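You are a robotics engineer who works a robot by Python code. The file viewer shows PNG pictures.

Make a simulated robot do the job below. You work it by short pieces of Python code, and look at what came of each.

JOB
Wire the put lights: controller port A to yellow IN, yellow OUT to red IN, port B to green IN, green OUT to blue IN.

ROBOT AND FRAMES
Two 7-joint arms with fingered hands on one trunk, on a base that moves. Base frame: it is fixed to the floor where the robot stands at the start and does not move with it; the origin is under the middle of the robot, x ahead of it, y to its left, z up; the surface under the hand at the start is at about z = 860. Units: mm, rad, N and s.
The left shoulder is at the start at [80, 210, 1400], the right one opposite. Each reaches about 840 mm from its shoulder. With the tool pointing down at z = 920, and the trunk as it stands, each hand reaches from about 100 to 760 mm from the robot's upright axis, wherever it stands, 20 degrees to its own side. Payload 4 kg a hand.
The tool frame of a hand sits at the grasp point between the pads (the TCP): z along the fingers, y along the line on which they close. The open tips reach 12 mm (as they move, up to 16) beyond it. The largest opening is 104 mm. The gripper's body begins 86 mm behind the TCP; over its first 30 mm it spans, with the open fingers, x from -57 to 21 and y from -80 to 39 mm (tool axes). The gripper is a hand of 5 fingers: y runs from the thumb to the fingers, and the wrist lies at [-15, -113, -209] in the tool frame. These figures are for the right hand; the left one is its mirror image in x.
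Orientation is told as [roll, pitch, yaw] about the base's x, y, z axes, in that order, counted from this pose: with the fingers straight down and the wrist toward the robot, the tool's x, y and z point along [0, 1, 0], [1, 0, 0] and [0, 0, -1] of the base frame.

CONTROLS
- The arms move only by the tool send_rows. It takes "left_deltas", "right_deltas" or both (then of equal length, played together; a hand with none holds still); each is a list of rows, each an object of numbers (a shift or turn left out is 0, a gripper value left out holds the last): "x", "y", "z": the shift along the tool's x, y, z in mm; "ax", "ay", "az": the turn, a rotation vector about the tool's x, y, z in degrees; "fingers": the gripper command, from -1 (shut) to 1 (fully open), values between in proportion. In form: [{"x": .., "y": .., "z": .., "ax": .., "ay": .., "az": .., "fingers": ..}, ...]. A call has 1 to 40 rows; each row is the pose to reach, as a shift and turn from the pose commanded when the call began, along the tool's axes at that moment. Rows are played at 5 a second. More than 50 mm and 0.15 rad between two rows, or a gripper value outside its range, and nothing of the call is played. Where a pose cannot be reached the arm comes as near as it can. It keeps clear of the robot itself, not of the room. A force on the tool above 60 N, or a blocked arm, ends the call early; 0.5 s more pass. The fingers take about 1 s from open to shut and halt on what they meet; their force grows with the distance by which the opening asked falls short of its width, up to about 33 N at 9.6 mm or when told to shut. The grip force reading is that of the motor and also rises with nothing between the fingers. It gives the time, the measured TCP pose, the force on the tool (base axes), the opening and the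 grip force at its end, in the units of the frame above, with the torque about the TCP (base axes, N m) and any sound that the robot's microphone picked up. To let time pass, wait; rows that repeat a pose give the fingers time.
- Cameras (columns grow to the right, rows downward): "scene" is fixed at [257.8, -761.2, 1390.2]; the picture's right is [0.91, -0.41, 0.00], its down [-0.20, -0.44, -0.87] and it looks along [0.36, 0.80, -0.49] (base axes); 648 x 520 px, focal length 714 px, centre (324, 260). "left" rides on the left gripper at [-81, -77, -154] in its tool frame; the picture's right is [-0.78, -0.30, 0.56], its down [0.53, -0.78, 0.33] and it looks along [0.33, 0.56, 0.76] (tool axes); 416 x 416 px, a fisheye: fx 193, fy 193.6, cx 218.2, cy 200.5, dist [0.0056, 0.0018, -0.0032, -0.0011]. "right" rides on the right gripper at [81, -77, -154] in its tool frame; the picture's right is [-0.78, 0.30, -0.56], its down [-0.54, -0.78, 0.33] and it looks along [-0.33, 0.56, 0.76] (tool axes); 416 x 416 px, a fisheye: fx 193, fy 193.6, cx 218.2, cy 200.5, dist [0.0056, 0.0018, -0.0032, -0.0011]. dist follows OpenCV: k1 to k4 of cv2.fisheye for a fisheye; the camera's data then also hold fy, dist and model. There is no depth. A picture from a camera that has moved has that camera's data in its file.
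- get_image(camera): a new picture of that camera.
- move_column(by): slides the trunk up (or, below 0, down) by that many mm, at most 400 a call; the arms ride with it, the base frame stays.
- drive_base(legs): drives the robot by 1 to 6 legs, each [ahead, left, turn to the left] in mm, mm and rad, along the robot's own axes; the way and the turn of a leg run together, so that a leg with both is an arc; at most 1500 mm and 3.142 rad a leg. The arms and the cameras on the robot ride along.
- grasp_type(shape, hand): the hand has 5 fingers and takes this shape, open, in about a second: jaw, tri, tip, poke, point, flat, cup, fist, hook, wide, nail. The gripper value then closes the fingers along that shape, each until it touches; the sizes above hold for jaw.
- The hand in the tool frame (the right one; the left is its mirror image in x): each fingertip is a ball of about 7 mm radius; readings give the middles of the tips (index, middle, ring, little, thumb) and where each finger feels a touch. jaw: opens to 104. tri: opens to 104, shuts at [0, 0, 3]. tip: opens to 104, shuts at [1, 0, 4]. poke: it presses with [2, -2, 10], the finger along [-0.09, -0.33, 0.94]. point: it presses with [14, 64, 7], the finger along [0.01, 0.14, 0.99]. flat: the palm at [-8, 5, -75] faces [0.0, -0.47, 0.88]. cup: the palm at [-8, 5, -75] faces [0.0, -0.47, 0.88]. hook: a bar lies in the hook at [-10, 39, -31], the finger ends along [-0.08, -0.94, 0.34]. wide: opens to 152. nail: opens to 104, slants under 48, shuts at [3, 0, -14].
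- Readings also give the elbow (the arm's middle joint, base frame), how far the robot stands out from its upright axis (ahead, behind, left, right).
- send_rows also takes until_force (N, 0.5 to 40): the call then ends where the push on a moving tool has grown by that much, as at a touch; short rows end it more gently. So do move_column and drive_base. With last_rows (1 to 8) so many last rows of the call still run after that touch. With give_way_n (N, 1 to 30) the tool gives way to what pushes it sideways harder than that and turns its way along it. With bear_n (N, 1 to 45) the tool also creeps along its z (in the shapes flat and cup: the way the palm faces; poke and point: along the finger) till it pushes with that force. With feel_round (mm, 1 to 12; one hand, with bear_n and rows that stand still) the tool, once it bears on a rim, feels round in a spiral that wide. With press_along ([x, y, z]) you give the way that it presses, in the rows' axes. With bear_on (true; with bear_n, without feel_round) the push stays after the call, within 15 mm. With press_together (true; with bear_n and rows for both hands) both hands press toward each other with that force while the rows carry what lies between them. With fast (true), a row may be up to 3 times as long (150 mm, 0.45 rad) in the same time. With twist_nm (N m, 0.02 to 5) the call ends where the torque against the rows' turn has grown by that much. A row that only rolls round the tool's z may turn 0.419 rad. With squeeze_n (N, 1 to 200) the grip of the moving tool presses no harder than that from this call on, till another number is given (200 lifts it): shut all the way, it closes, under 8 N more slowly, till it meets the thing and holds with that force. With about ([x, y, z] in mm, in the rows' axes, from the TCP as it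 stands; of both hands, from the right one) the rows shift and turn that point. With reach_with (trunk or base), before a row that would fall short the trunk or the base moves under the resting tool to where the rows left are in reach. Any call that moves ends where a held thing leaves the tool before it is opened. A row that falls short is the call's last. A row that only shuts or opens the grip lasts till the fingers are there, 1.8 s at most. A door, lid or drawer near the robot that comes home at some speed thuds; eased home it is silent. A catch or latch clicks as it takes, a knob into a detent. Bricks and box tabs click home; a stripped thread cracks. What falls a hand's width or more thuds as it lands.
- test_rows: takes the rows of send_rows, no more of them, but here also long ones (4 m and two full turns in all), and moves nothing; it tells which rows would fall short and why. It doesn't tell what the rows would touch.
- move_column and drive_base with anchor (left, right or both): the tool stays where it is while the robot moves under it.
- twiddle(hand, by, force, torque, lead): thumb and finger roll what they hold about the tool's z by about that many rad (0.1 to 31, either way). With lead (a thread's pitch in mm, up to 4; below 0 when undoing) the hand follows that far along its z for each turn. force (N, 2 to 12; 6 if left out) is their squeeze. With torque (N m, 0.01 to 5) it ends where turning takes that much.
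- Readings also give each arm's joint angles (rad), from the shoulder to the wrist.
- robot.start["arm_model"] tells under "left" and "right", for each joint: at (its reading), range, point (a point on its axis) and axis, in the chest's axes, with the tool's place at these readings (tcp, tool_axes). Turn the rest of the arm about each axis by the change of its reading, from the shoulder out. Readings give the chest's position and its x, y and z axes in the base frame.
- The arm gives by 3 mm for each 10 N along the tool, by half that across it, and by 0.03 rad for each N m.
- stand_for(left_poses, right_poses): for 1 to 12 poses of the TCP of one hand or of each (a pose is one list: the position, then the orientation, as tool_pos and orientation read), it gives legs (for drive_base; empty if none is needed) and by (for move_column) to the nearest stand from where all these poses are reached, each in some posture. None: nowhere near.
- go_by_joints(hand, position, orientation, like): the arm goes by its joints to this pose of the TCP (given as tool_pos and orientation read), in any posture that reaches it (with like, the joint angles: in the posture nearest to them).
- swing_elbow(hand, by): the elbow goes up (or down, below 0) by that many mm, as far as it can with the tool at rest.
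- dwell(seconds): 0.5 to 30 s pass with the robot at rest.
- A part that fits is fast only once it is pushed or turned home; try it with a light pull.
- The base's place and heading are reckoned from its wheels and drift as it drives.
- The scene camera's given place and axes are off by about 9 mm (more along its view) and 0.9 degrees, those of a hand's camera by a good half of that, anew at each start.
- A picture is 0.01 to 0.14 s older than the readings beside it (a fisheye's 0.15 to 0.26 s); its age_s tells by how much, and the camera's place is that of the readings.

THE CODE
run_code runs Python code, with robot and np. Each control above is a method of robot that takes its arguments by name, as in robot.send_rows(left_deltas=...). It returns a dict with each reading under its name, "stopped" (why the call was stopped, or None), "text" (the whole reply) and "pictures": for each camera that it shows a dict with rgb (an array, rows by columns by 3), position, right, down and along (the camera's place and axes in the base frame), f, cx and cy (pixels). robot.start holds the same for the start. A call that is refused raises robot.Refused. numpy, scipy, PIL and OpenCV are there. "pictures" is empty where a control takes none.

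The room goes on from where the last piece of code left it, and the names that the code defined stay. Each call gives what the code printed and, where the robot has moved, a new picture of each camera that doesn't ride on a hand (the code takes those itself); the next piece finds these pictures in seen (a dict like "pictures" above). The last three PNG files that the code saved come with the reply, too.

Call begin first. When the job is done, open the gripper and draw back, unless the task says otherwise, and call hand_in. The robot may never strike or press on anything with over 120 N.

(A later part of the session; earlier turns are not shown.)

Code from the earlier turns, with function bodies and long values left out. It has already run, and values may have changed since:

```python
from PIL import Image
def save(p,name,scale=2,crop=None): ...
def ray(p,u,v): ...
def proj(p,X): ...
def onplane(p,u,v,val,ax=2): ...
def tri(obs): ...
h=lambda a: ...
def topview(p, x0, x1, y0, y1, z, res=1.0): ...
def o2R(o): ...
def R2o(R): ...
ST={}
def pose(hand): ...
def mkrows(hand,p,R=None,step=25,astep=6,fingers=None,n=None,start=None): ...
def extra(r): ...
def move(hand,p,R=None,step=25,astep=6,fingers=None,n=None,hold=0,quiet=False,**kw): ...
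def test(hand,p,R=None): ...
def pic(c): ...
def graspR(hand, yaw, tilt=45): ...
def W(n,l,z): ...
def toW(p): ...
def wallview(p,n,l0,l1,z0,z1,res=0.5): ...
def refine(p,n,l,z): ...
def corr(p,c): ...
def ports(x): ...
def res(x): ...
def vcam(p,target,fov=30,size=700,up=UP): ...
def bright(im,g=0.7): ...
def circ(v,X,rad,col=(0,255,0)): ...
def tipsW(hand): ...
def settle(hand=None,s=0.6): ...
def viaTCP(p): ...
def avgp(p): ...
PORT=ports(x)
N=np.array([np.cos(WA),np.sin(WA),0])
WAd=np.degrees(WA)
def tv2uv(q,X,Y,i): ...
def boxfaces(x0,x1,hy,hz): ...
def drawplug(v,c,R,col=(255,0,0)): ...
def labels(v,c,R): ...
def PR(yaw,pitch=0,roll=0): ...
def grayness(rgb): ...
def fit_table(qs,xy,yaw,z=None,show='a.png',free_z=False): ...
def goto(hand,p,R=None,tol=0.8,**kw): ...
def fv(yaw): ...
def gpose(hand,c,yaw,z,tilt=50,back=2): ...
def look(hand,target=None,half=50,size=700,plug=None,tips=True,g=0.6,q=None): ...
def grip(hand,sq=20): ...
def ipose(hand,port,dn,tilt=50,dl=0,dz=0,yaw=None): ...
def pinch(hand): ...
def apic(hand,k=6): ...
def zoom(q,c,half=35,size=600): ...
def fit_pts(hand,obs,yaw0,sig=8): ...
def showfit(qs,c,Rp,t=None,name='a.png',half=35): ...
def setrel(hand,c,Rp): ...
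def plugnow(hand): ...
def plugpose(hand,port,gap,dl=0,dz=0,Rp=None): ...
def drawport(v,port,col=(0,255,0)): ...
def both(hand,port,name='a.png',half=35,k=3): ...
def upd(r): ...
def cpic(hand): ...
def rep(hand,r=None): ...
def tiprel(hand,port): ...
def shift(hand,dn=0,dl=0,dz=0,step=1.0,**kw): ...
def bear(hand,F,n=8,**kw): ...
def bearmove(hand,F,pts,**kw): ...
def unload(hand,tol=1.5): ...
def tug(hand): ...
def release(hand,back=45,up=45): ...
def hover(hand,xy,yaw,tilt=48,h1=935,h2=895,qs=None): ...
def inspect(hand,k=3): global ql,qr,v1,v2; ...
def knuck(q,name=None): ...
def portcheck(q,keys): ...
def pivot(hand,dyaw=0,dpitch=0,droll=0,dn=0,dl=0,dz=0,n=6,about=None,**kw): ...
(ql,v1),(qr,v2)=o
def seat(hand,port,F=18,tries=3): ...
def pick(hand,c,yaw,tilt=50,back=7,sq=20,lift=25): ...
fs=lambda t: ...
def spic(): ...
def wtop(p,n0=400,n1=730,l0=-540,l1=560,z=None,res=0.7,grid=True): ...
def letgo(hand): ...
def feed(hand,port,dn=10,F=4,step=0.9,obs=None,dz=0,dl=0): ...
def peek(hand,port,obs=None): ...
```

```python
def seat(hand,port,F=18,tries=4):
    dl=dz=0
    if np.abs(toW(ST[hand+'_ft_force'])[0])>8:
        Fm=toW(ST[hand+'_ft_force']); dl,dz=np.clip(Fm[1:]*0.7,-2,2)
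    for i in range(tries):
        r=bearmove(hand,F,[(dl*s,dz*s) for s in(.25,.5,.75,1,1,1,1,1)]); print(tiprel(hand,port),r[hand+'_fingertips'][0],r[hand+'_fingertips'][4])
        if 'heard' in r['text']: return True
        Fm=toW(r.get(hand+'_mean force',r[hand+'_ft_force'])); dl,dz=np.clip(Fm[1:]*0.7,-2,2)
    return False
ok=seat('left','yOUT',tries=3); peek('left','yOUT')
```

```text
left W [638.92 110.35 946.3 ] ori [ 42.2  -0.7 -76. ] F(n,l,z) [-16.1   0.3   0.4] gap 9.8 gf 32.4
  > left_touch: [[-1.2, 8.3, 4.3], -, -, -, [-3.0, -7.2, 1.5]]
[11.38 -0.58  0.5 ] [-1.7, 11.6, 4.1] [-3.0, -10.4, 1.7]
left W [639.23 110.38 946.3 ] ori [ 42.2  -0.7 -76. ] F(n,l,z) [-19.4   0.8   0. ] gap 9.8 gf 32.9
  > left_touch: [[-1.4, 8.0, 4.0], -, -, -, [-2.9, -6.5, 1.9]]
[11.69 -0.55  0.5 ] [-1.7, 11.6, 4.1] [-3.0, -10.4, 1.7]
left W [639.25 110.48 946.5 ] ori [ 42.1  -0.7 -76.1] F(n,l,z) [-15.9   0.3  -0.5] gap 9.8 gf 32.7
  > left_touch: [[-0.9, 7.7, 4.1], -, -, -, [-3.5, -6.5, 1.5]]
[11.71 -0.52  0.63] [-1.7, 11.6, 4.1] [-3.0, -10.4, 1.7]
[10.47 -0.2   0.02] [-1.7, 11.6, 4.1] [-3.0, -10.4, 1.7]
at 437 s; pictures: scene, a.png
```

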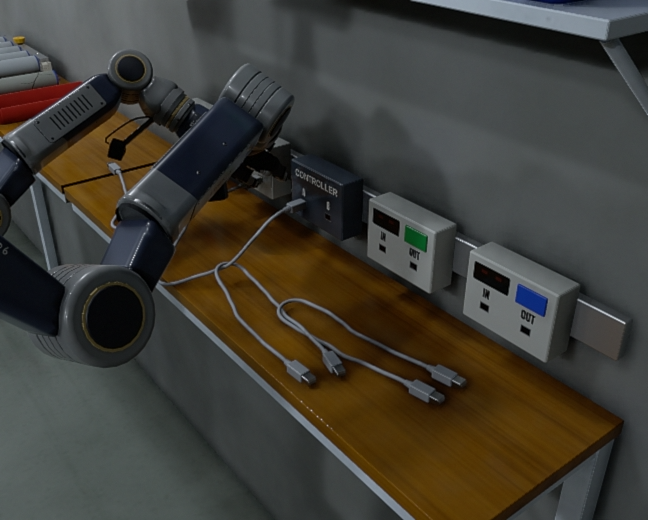

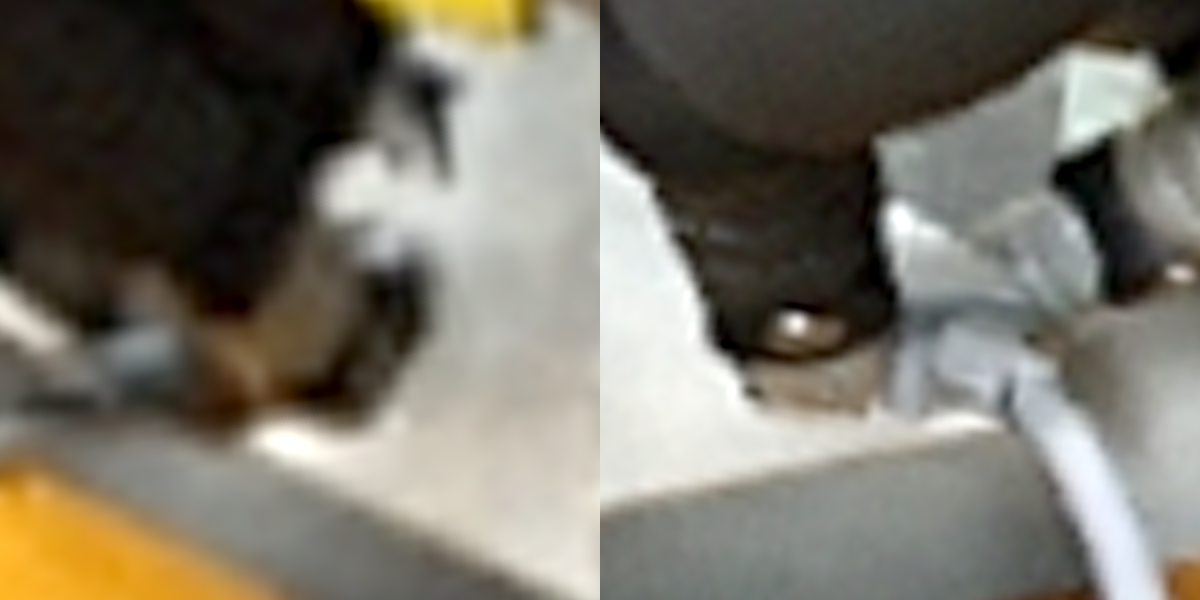

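```python
r=bearmove('left',24,[(0,0)]*4+[(0.8,0),(1.2,0),(0.6,0.8),(0,1),(-0.6,0),(0,-0.8),(0,0),(0,0)]); peek('left','yOUT')
```

```text
left W [642.52 109.98 948.  ] ori [ 42.   -0.6 -76.2] F(n,l,z) [-21.7   1.2   2. ] gap 9.9 gf 33.0
  > left_touch: [[-1.4, 8.2, 3.8], -, -, -, [-3.7, -5.9, 2.4]]
  > heard: snap
[14.85 -0.74  1.78] [-1.7, 11.6, 4.1] [-4.3, -11.4, 2.2]
at 439 s; pictures: scene, a.png
```

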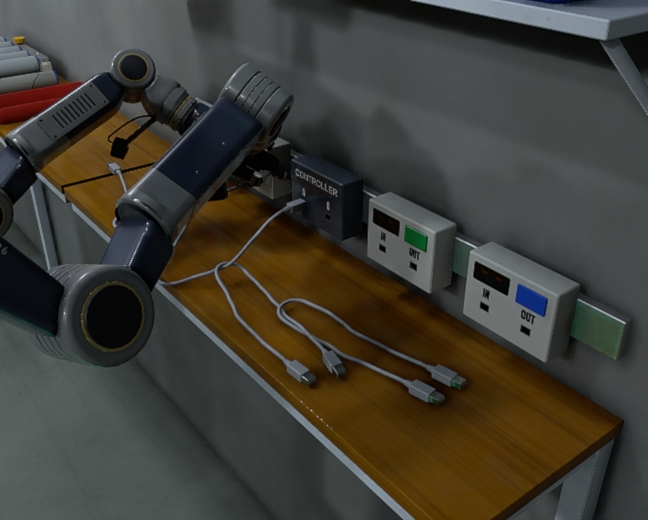

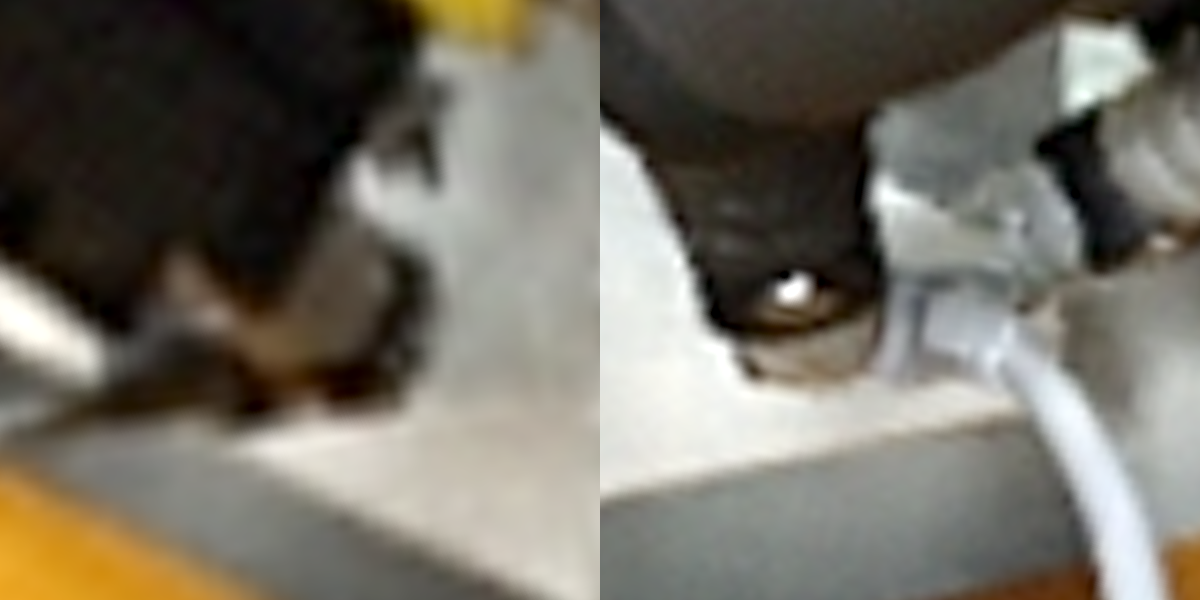

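```python
unload('left'); tug('left'); release('left'); settle()
ql=apic('left',2);qr=apic('right',2)
showfit([ql,qr],PORT['yOUT']-13*N,PR(WAd),name='b.png')
move('left',W(570,330,1000),graspR('left',50,48),step=15,astep=5)
move('left',W(550,500,960),graspR('left',90,48),step=15,astep=5); settle()
q=cpic('left'); Image.fromarray(wtop(q,l0=150,l1=620,res=0.5)).save('top.png')
```

```text
unloaded [-0.34 -0.85 -2.45]
tug F [ 2.34 -1.83 -0.36] moved [-0.18 -0.37  0.8 ]
  > left_touch: [[-0.8, 8.5, 3.9], -, -, -, [-2.3, -5.6, 1.9]]
left W [640.16 112.33 946.6 ] ori [ 42.9  -0.8 -75.5] F(n,l,z) [-0.2 -0.3 -0.1] gap 29.4 gf 0.1
left W [594.94 113.71 990.6 ] ori [ 42.7  -0.7 -75.4] F(n,l,z) [-0.   0.9 -0.4] gap 29.4 gf 0.0
left W [ 569.57  328.72 1001.3 ] ori [ 48.1   0.2 -40.3] F(n,l,z) [-0.5 -0.6  0. ] gap 29.6 gf 0.0
left W [549.81 500.98 961.6 ] ori [47.7  0.1  0.2] F(n,l,z) [-0.8  0.1 -0.5] gap 29.6 gf 0.1
at 458 s; pictures: scene, b.png, top.png
```

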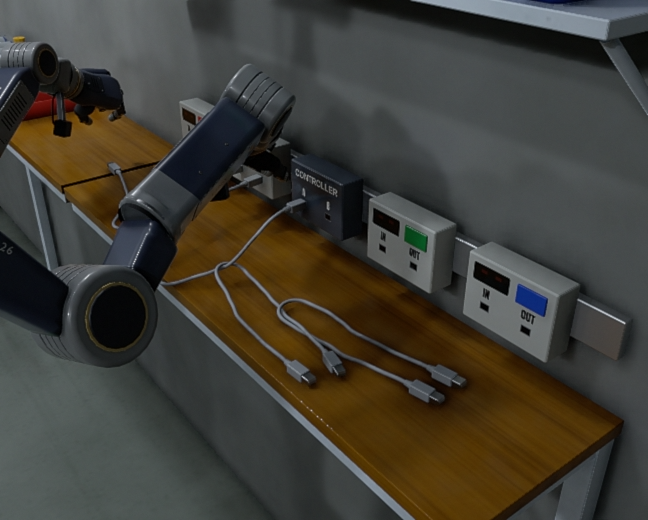

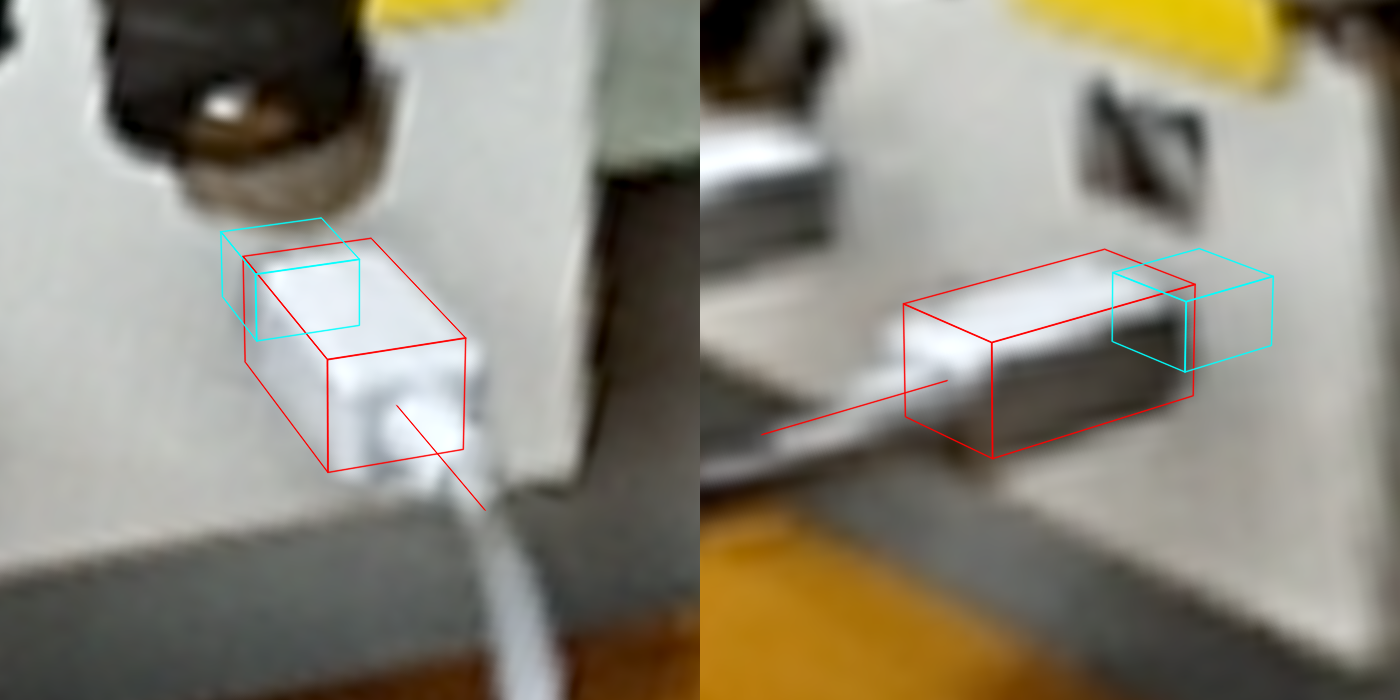

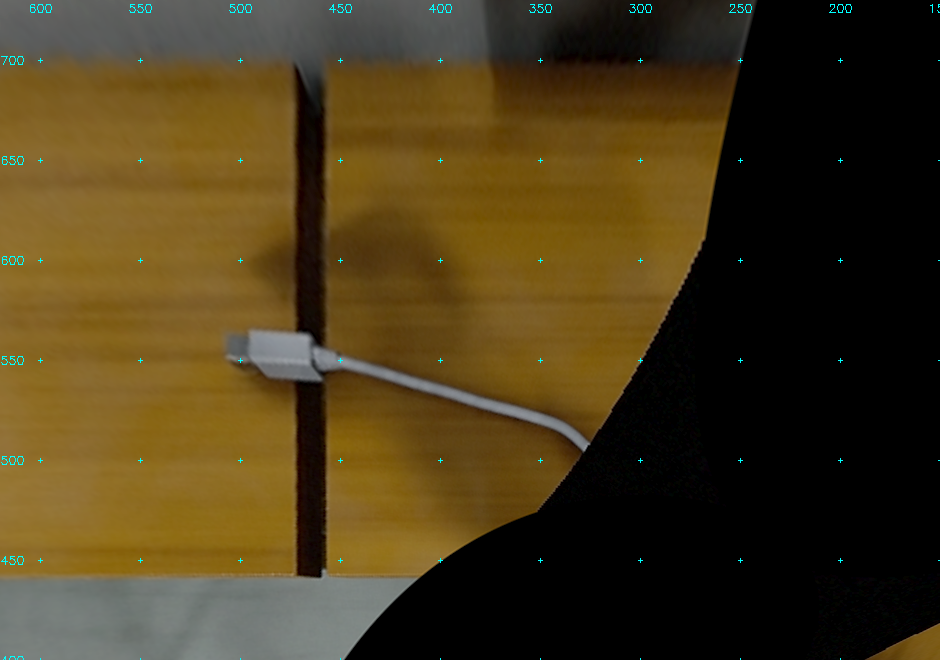

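```python
c,yaw=fit_table([q],W(552,477,0)[:2],100,show=None); print(toW(c),yaw)
c,yaw=hover('left',c[:2],yaw,tilt=50,h1=930,h2=895)
```

```text
[550.86 474.79 866.3 ] 98.14605145195893
left W [549.88 471.5  931.5 ] ori [50.1 -0.4  8.2] F(n,l,z) [-0.1  0.6 -0.1] gap 26.7 gf 0.1
fit1 [438.61 580.41 866.3 ] 99.73334460604937
left W [551.43 471.06 896.  ] ori [49.9  0.1  9.9] F(n,l,z) [-0.5 -0.5 -0.5] gap 27.3 gf 0.1
fit2 [438.69 581.   866.3 ] 99.62821013644924 [551.5  475.24 866.3 ]
at 463 s; pictures: scene, a.png, cam.png
```

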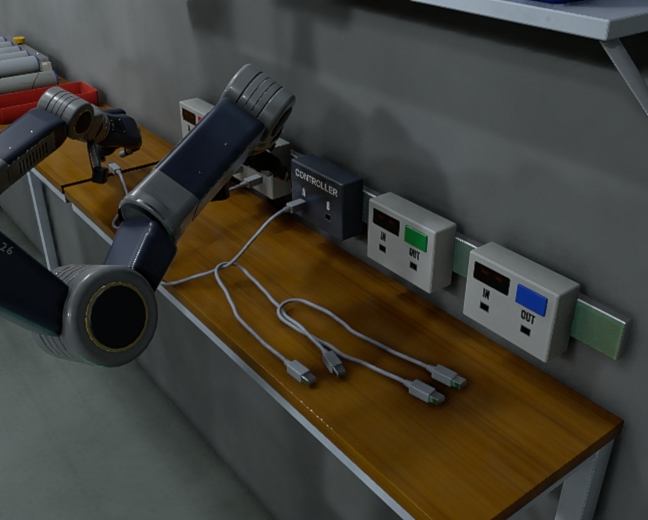

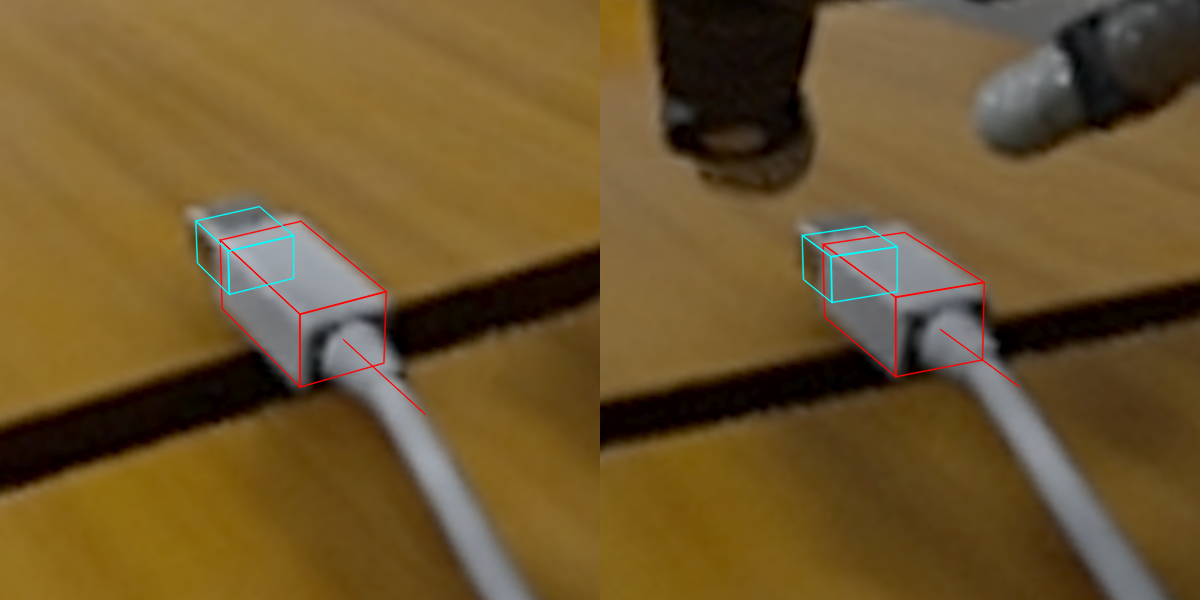

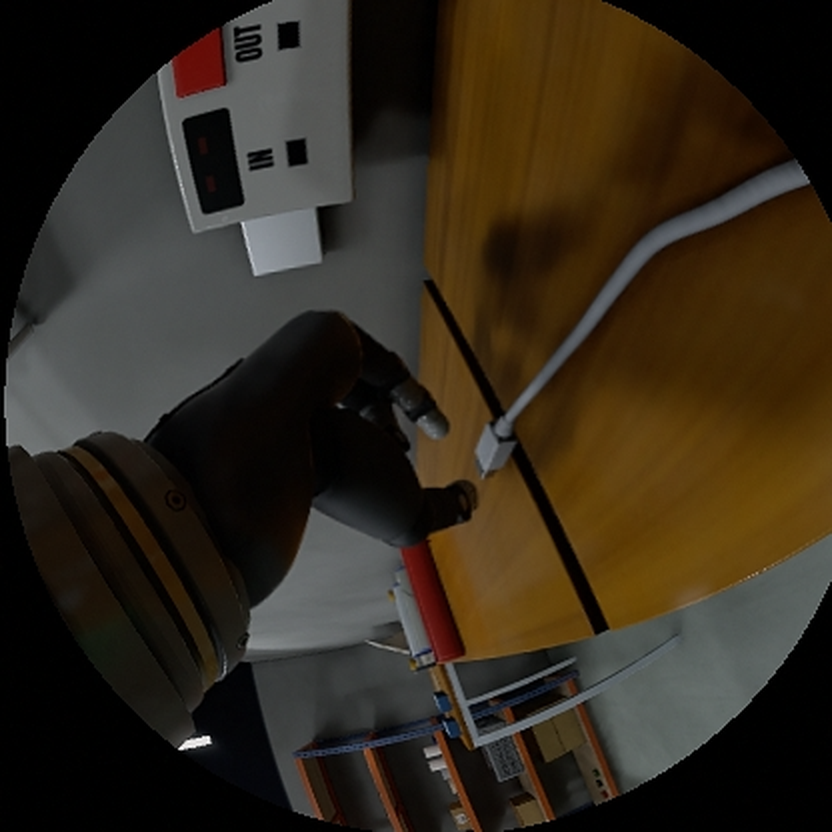

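```python
def pick(hand,c,yaw,tilt=50,back=6,sq=200,lift=25,zmin=864):
    p,R=gpose(hand,c,yaw,zmin,tilt,back)
    r=move(hand,p,R,step=3,until_force=2.5); settle(s=0.5); q=apic(hand,1); print('pinch in plug',PR(yaw).T@(pinch(hand)-c))
    v0=zoom(q,pinch(hand),35,600); drawplug(v0,c,PR(yaw))
    if pinch(hand)[2]>871.5: print('TOO HIGH'); Image.fromarray(v0['rgb']).save('b.png'); return False
    grip(hand,sq); q=apic(hand,2); v1=zoom(q,pinch(hand),35,600)
    shift(hand,dz=lift,step=8,hold=2); q=apic(hand,2); v2=zoom(q,pinch(hand),35,600)
    Image.fromarray(np.hstack([v0['rgb'],v1['rgb'],v2['rgb']])).save('b.png'); return True
if pick('left',c,yaw,tilt=52,back=5,zmin=866.5):
    move('left',W(580,400,935),graspR('left',55,50),step=9,astep=3.5)
    p,R=ipose('left','rIN',56,tilt=45,dz=0); goto('left',p,R,step=8,astep=3.5)
    goto('right',W(612,232,1005),graspR('right',WAd+14,45),tol=3); settle()
    inspect('left')
```

```text
left W [552.39 466.05 867.  ] ori [51.9  0.3  9.9] F(n,l,z) [ 0.8  0.1 -0.5] gap 27.3 gf 0.1
pinch in plug [-6.19 -0.18 -1.13]
left W [552.33 466.26 867.3 ] ori [51.7  0.3  9.9] F(n,l,z) [-0.5 -0.1  0.2] gap 11.8 gf 6.0
left W [552.43 466.24 867.2 ] ori [51.7  0.3  9.9] F(n,l,z) [-0.1  1.9 -0.8] gap 8.9 gf 32.8
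  > left_touch: [[-1.2, 8.6, 4.3], -, -, -, [1.0, -6.7, 2.9]]
[[-1.2, 11.1, 4.4], [8.0, -2.9, -58.3], [25.1, -4.1, -65.2], [36.6, -4.8, -69.6], [1.8, -12.1, 2.4]]
left W [552.61 467.54 894.5 ] ori [51.7  0.2  9.9] F(n,l,z) [ 0.  -0.7  0. ] gap 8.8 gf 33.0
  > left_touch: [[-1.7, 8.2, 4.0], -, -, -, [1.1, -6.6, 2.0]]
left W [579.05 399.11 935.4 ] ori [ 50.2  -0.1 -35.1] F(n,l,z) [-0.3  0.2 -0.4] gap 8.8 gf 32.9
  > left_touch: [[-0.8, 8.0, 3.9], -, -, -, [-1.2, -6.2, 1.9]]
left W [604.11 355.02 947.  ] ori [ 45.   -0.2 -77.4] F(n,l,z) [-0.3  0.3 -0.2] gap 8.8 gf 32.8
right W [ 612.96  233.1  1007.5 ] ori [-44.9  -0.2 116.3] F(n,l,z) [-0.2 -0.1 -0.1] gap 16.0 gf 0.0
left W [603.64 354.09 946.8 ] ori [ 45.   -0.1 -77.4] F(n,l,z) [-0.3 -0.  -0.7] gap 8.8 gf 32.9
[[-1.2, 11.1, 4.4], [7.5, -1.6, -59.4], [25.1, -4.1, -65.2], [36.6, -4.8, -69.6], [0.1, -11.6, 2.0]]
at 481 s; pictures: scene, b.png, a.png
```

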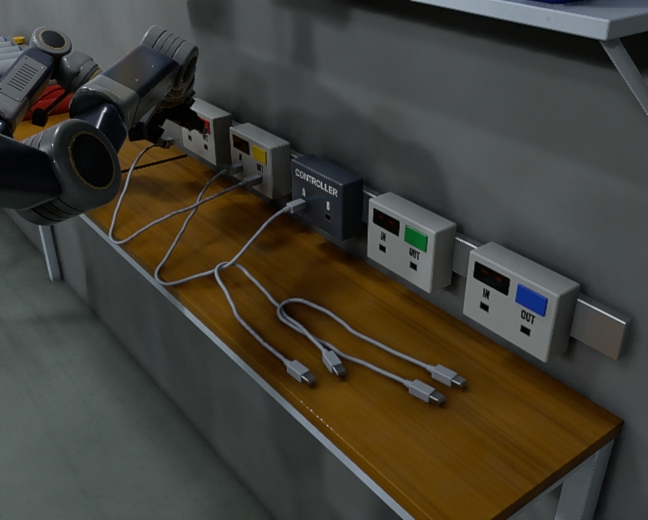

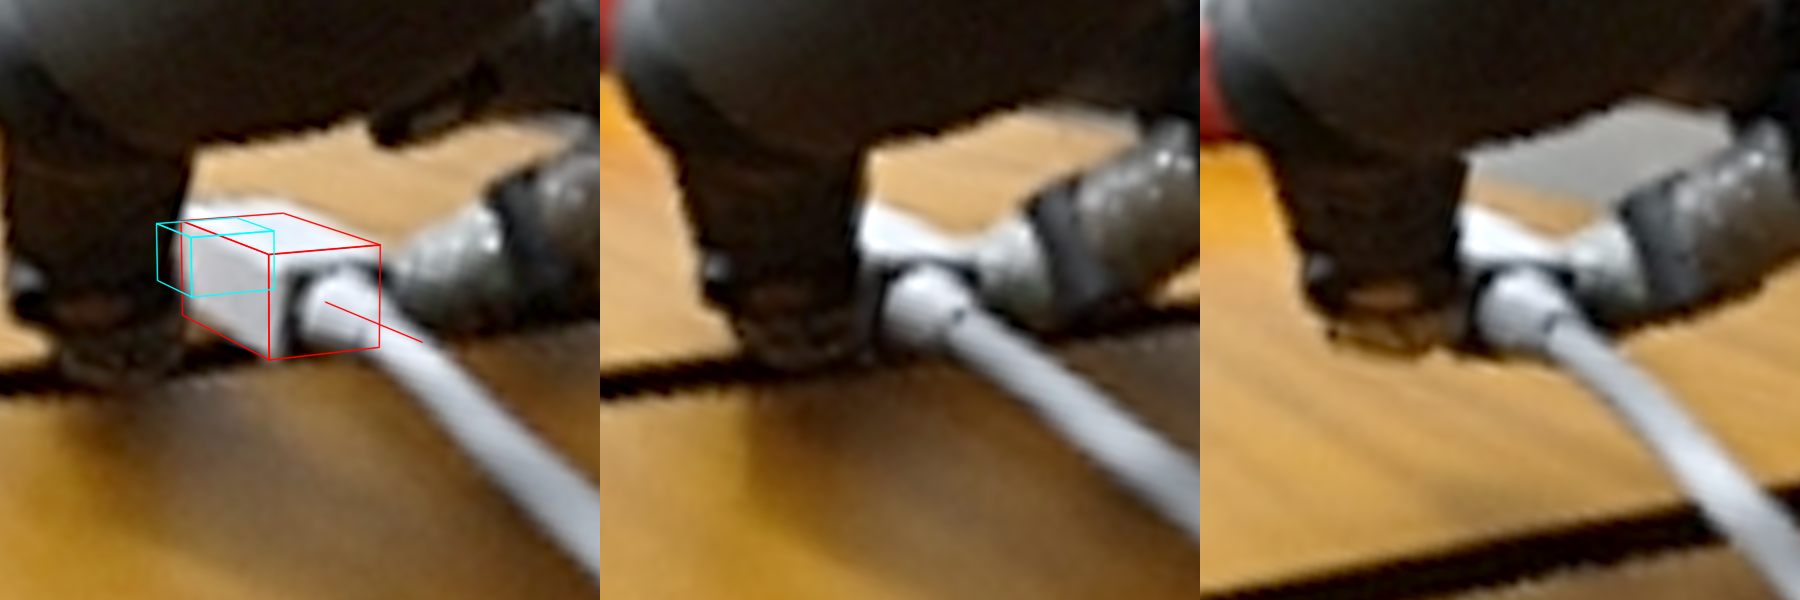

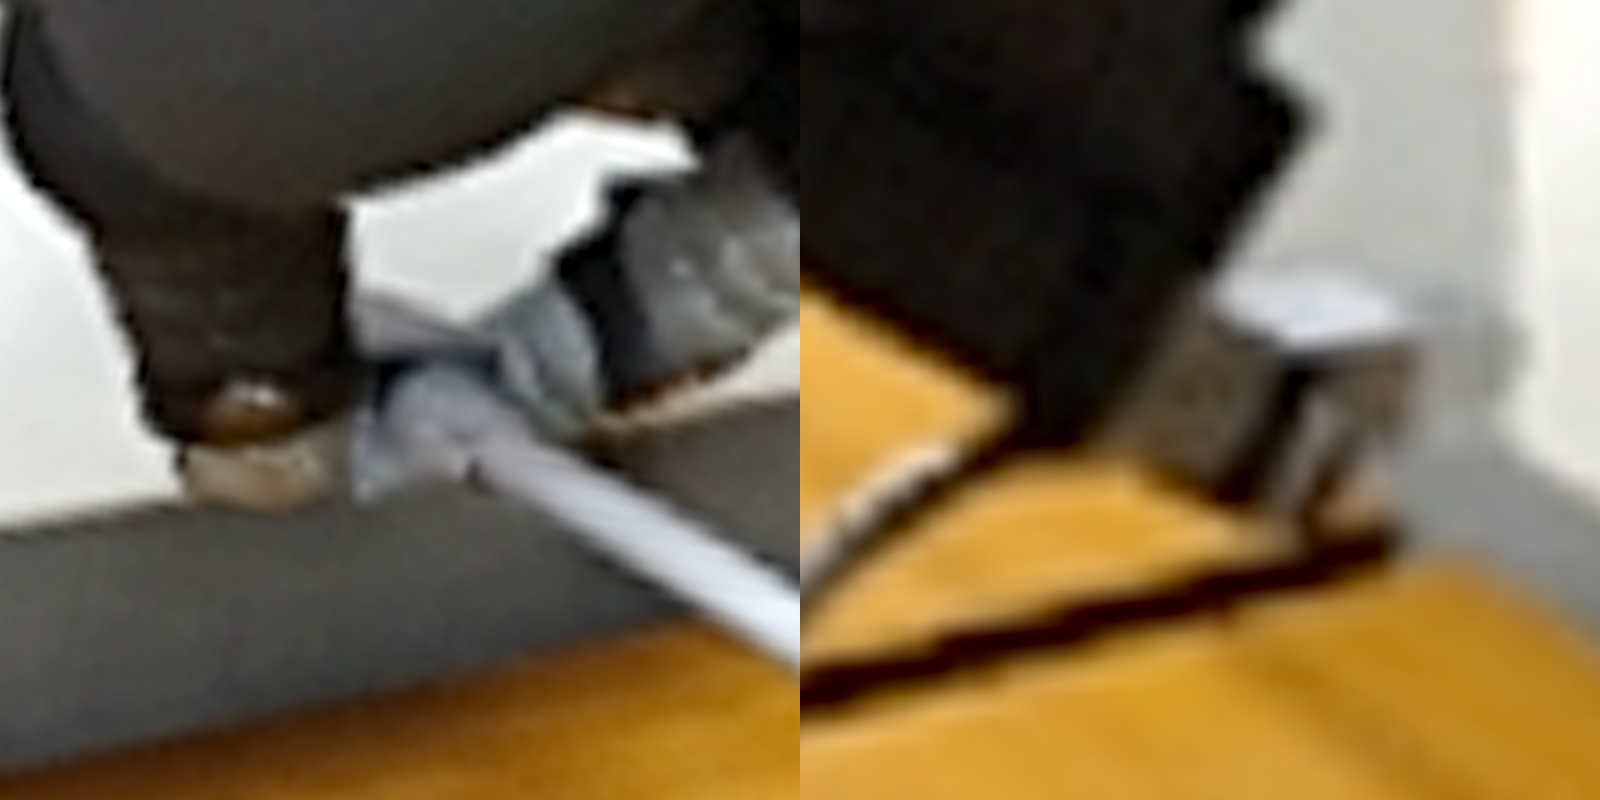

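```python
c,Rp,t=fit_pts('left',[(v1,'rtl',(365,360)),(v1,'rtr',(507,350)),(v1,'rbl',(355,497)),(v1,'boot',(490,448)),(v1,'ftr',(395,292)),(v2,'ftl',(540,272)),(v2,'ftr',(618,335)),(v2,'ttr',(718,325)),(v2,'tbr',(718,395))],WAd)
showfit([ql,qr],c,Rp,t,name='b.png'); setrel('left',c,Rp); print(tiprel('left','rIN'))
portcheck(qr,['rIN','rOUT'])
goto('left',*plugpose('left','rIN',8,dl=0,dz=-0.8),step=4,astep=2); settle()
inspect('left')
```

```text
c [610.29 354.3  944.1 ] ypr [ 9.58 -1.85  3.88] pinch in plug [-4.78 -0.17 -0.1 ] shifts [ 0.09  0.11 -0.   -0.01  0.34  0.64] cost 2.6571646856175386
res [-2. -2.  8. -0.  2.  1. -1.  7. -4. -5. -1. -2.  1. -5.  4.  4. -4.  6.]
[-26.33  -1.1   -0.15]
rIN seen - model: dl 1.0 dz -1.8
rOUT seen - model: dl 0.8 dz -1.6
left W [622.74 351.3  945.7 ] ori [ 46.8  -4.1 -74.6] F(n,l,z) [ 0.3 -0.7  0.1] gap 8.3 gf 32.8
left W [622.75 351.22 945.7 ] ori [ 46.8  -4.1 -74.6] F(n,l,z) [ 0.  -0.3 -0.1] gap 8.4 gf 33.1
[[-2.1, 10.8, 4.0], [7.5, -1.6, -59.4], [25.1, -4.1, -65.2], [36.6, -4.8, -69.6], [-8.3, -9.2, 1.5]]
at 484 s; pictures: scene, b.png, a.png
```

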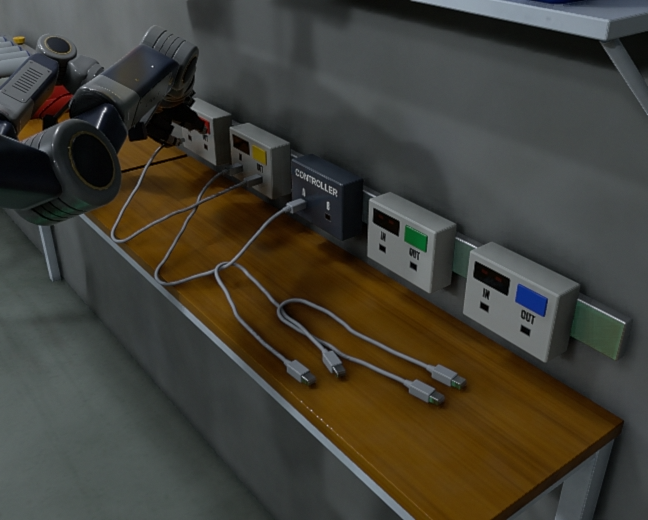

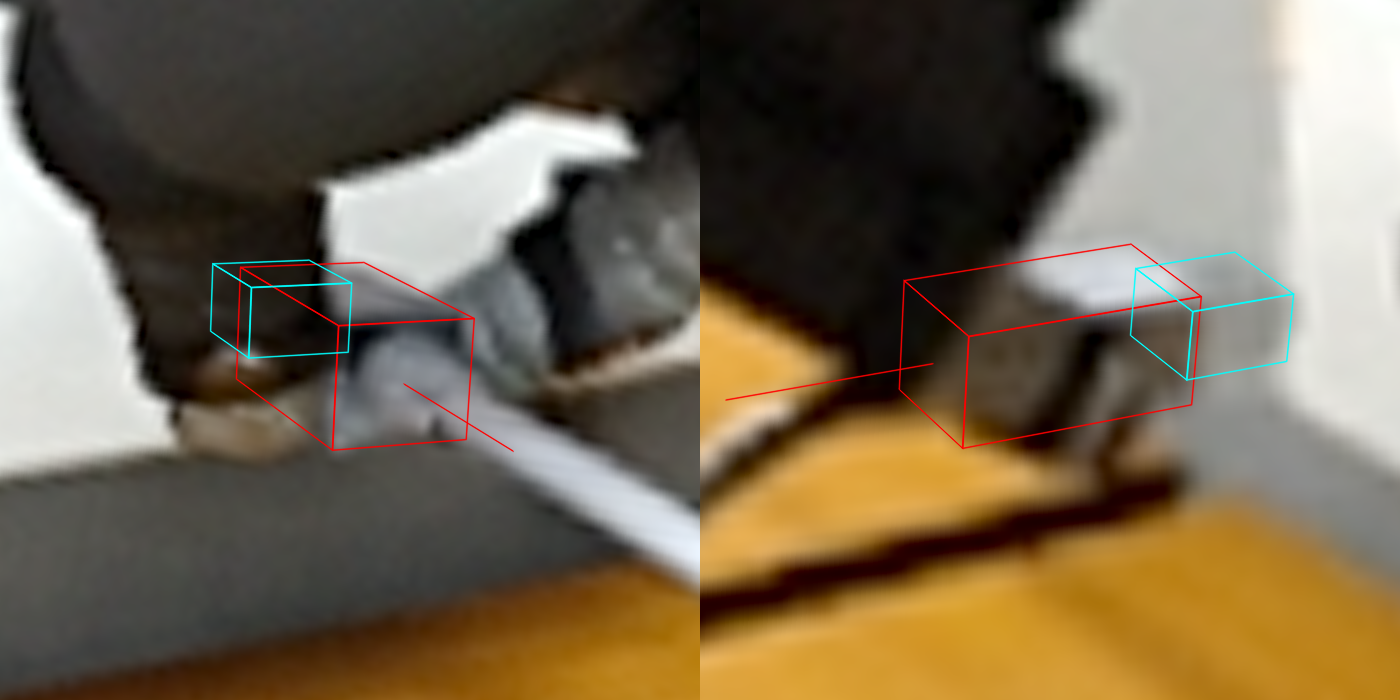

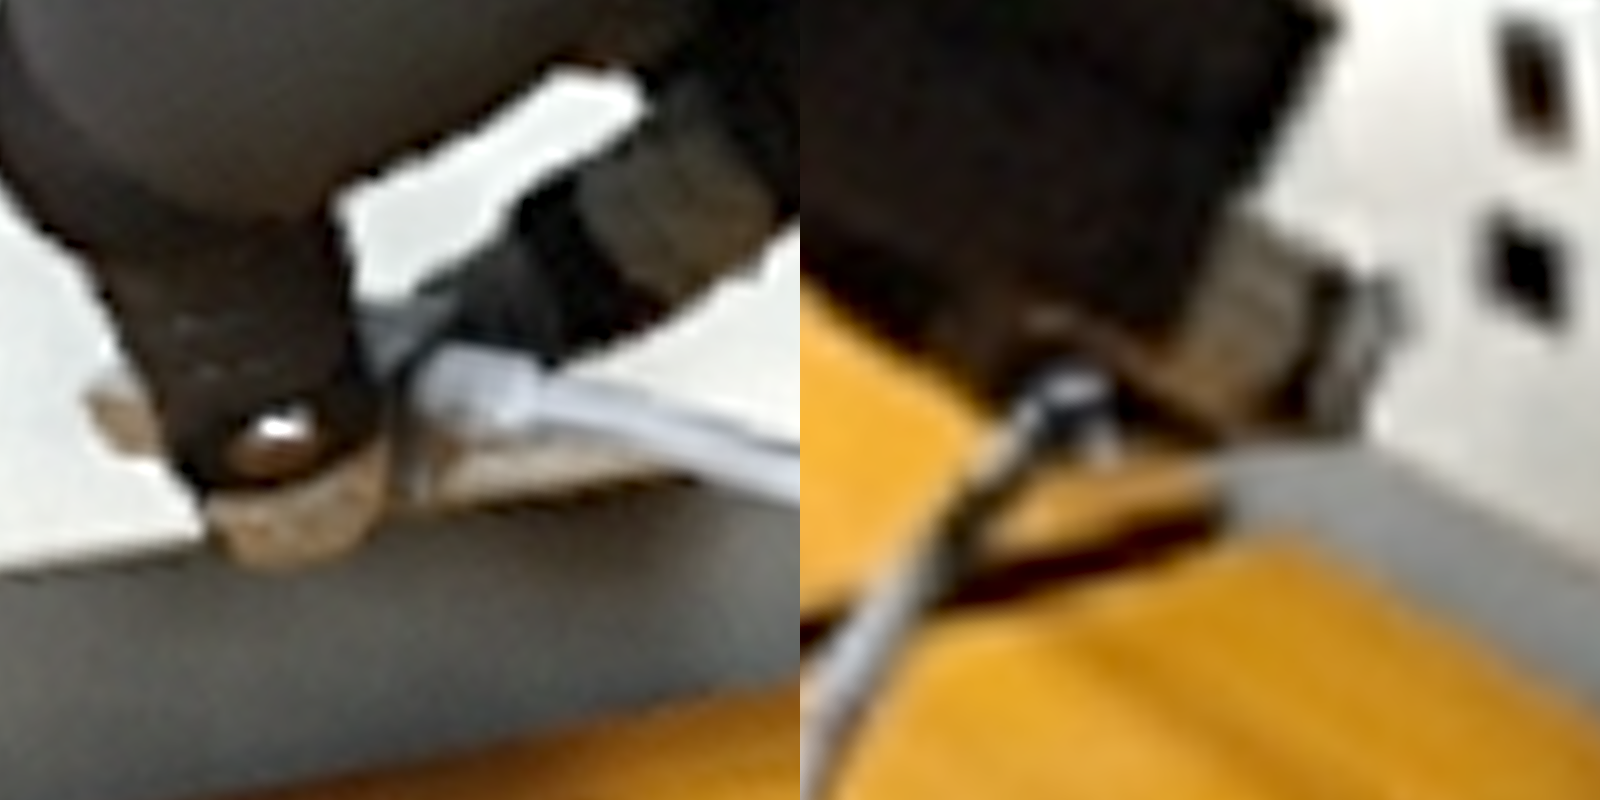

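```python
upd(robot.send_rows(left_deltas=[{'fingers':-1}]*2,squeeze_n=14))
def watch(hand,k=5):
    for i in range(k):
        settle(s=0.5); print(ST['t'],ST[hand+'_fingertips'][0],ST[hand+'_fingertips'][4],ST[hand+'_touch'][0],ST[hand+'_touch'][4],ST[hand+'_finger_force'],ST[hand+'_finger_gap'])
watch('left',6); inspect('left')
```

```text
485.8 [-2.5, 9.4, 2.5] [0.9, -15.8, 3.5] [-1.3, 4.7, 2.9] [-0.4, -9.9, 2.6] 14.6 10.5
486.4 [-2.5, 9.4, 2.5] [1.2, -14.7, 2.7] [-0.6, 5.3, 3.5] [-0.1, -9.7, 2.6] 14.3 9.7
486.9 [-2.5, 9.4, 2.5] [1.2, -14.7, 2.7] [-1.0, 5.6, 2.6] [-0.2, -10.0, 2.5] 13.5 9.7
487.4 [-2.5, 9.4, 2.5] [0.1, -14.6, 3.2] [-1.2, 4.7, 3.0] [0.3, -9.7, 3.2] 13.9 9.7
487.9 [-1.3, 8.6, 3.5] [0.1, -14.6, 3.2] [-1.4, 4.9, 3.5] [-0.7, -9.9, 3.5] 13.8 9.7
488.4 [-1.3, 8.6, 3.5] [0.1, -14.6, 3.2] [-1.8, 4.9, 3.5] [0.2, -10.0, 3.6] 13.9 9.7
left W [622.75 351.22 945.7 ] ori [ 46.8  -4.1 -74.6] F(n,l,z) [ 0.2 -0.2 -0.1] gap 9.7 gf 13.9
[[-1.3, 8.6, 3.5], [7.5, -1.6, -59.4], [25.1, -4.1, -65.2], [36.6, -4.8, -69.6], [0.1, -14.6, 3.2]]
at 488 s; pictures: scene, a.png
```

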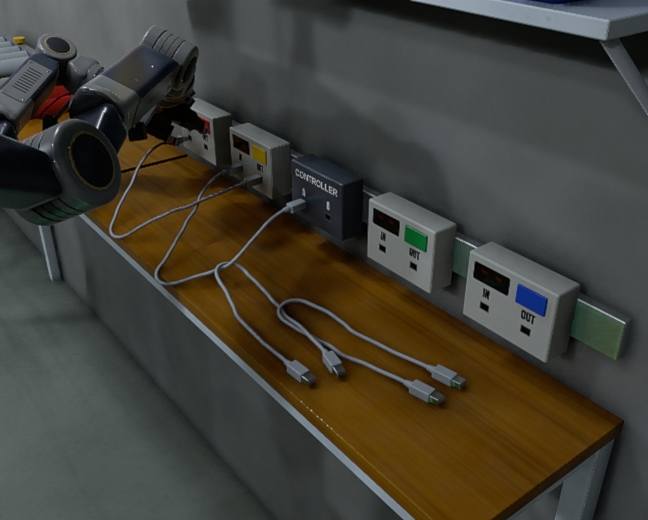

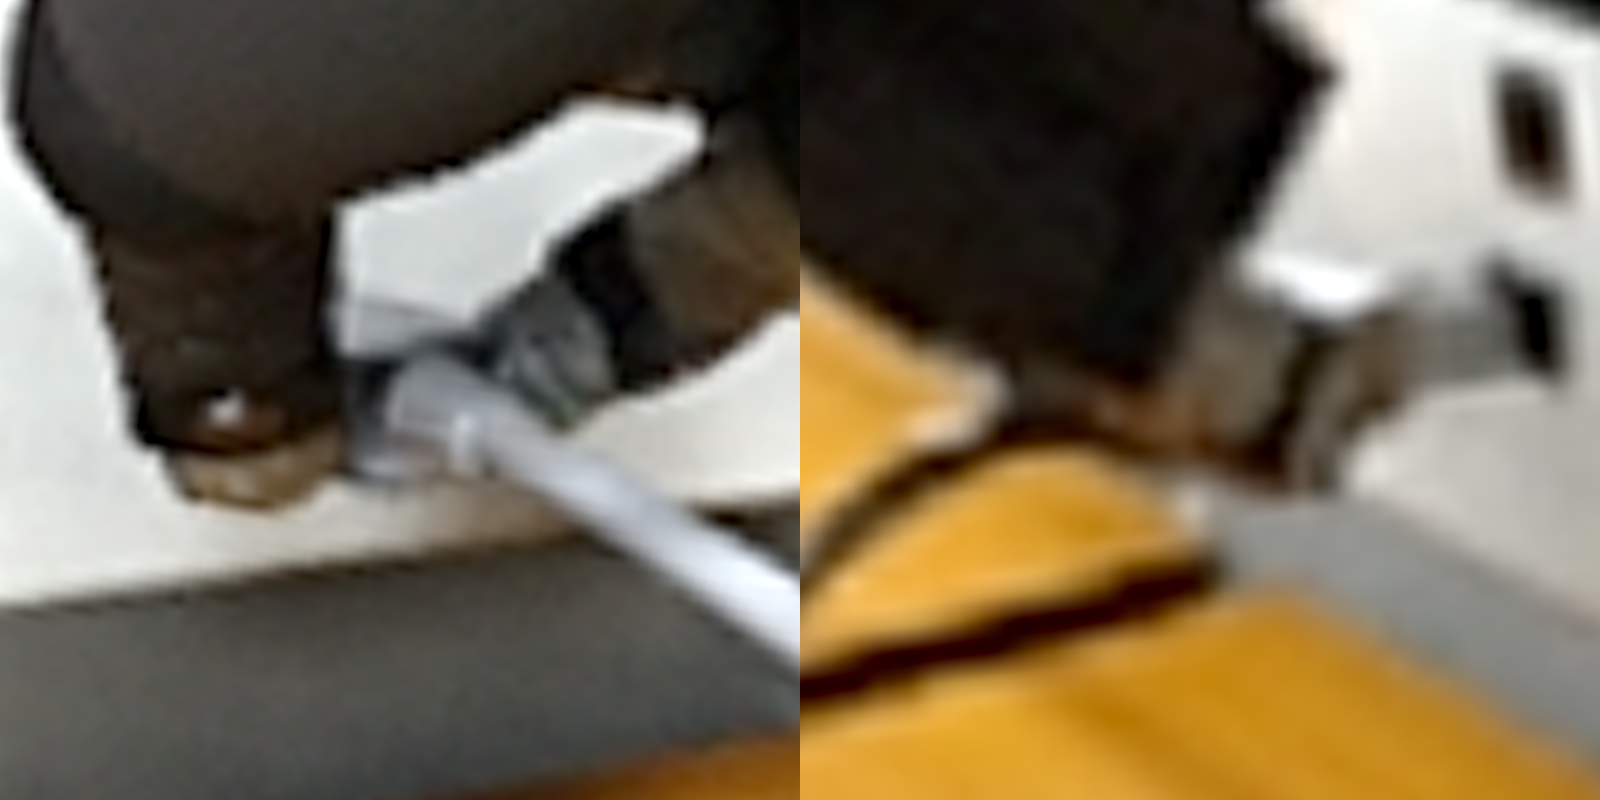

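```python
c,Rp,t=fit_pts('left',[(v1,'rtl',(350,360)),(v1,'rtr',(492,342)),(v1,'rbl',(350,487)),(v1,'boot',(485,440)),(v1,'ftr',(393,295)),(v2,'ftl',(525,255)),(v2,'ftr',(608,312)),(v2,'ttr',(722,305)),(v2,'tbr',(722,372)),(v2,'boot',(205,410))],WAd)
showfit([ql,qr],c,Rp,t); setrel('left',c,Rp); print(tiprel('left','rIN'))
portcheck(qr,['rOUT'])
```

```text
c [629.38 354.16 943.03] ypr [ 9.29 -1.71  0.11] pinch in plug [-4.73 -0.27 -0.41] shifts [ 0.09  0.27 -0.11 -0.09  0.09  1.73] cost 6.539016120007186
res [ -1.  -6.  13.  -2.   1.   7. -10.   4.   3.  -4.   2.   3.   6.  -7.  -8.  -1. -13.   7.   8.   1.]
[-7.25 -1.36 -1.16]
rOUT seen - model: dl 0.9 dz -1.5
at 488 s; pictures: a.png
```

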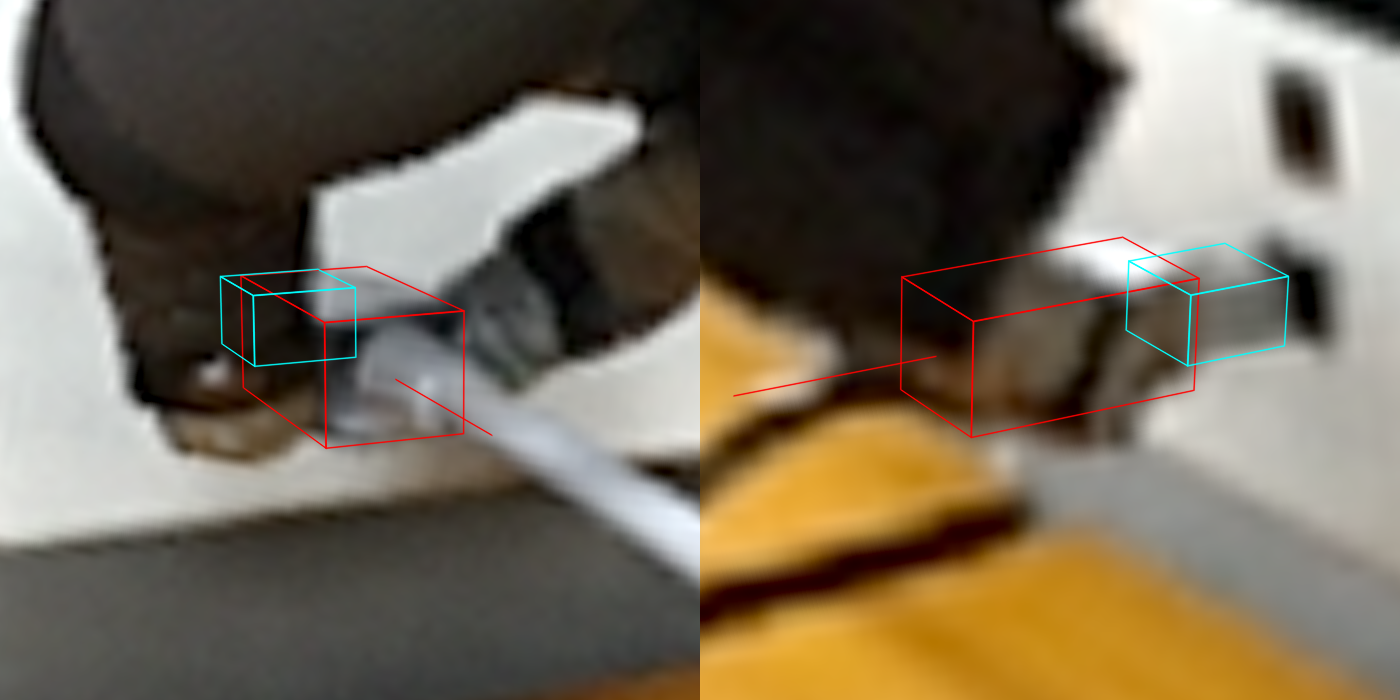

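```python
pivot('left',dyaw=1.5,dn=3,dl=1.0,dz=-0.4,n=3,hold=1)
feed('left','rIN',dn=12)
```

```text
left W [626.61 352.62 944.9 ] ori [ 46.7  -4.1 -73.3] F(n,l,z) [-0.5  0.8 -0.3] gap 9.7 gf 14.1
  > left_touch: [[-0.9, 4.6, 3.7], -, -, -, [-1.2, -9.9, 3.5]]
[-3.44  0.75 -2.  ] [-1.3, 8.6, 3.5] [-0.9, -15.1, 3.2]
left W [626.86 352.36 945.3 ] ori [ 46.4  -4.2 -73.2] F(n,l,z) [-2.5 -0.3 -0.3] gap 9.6 gf 13.9
  > left_touch: [[-1.4, 5.7, 3.8], -, -, -, [-0.5, -8.7, 2.1]]
  > stopped in row 5 (left hand): the force on the tool changed by as much as was asked; the commanded pose now lies on the row's line, as far along as the tool got
[-3.21  0.51 -1.76] [-0.9, 9.7, 4.1] [-1.1, -14.2, 3.3]
at 491 s; pictures: scene, a.png
```

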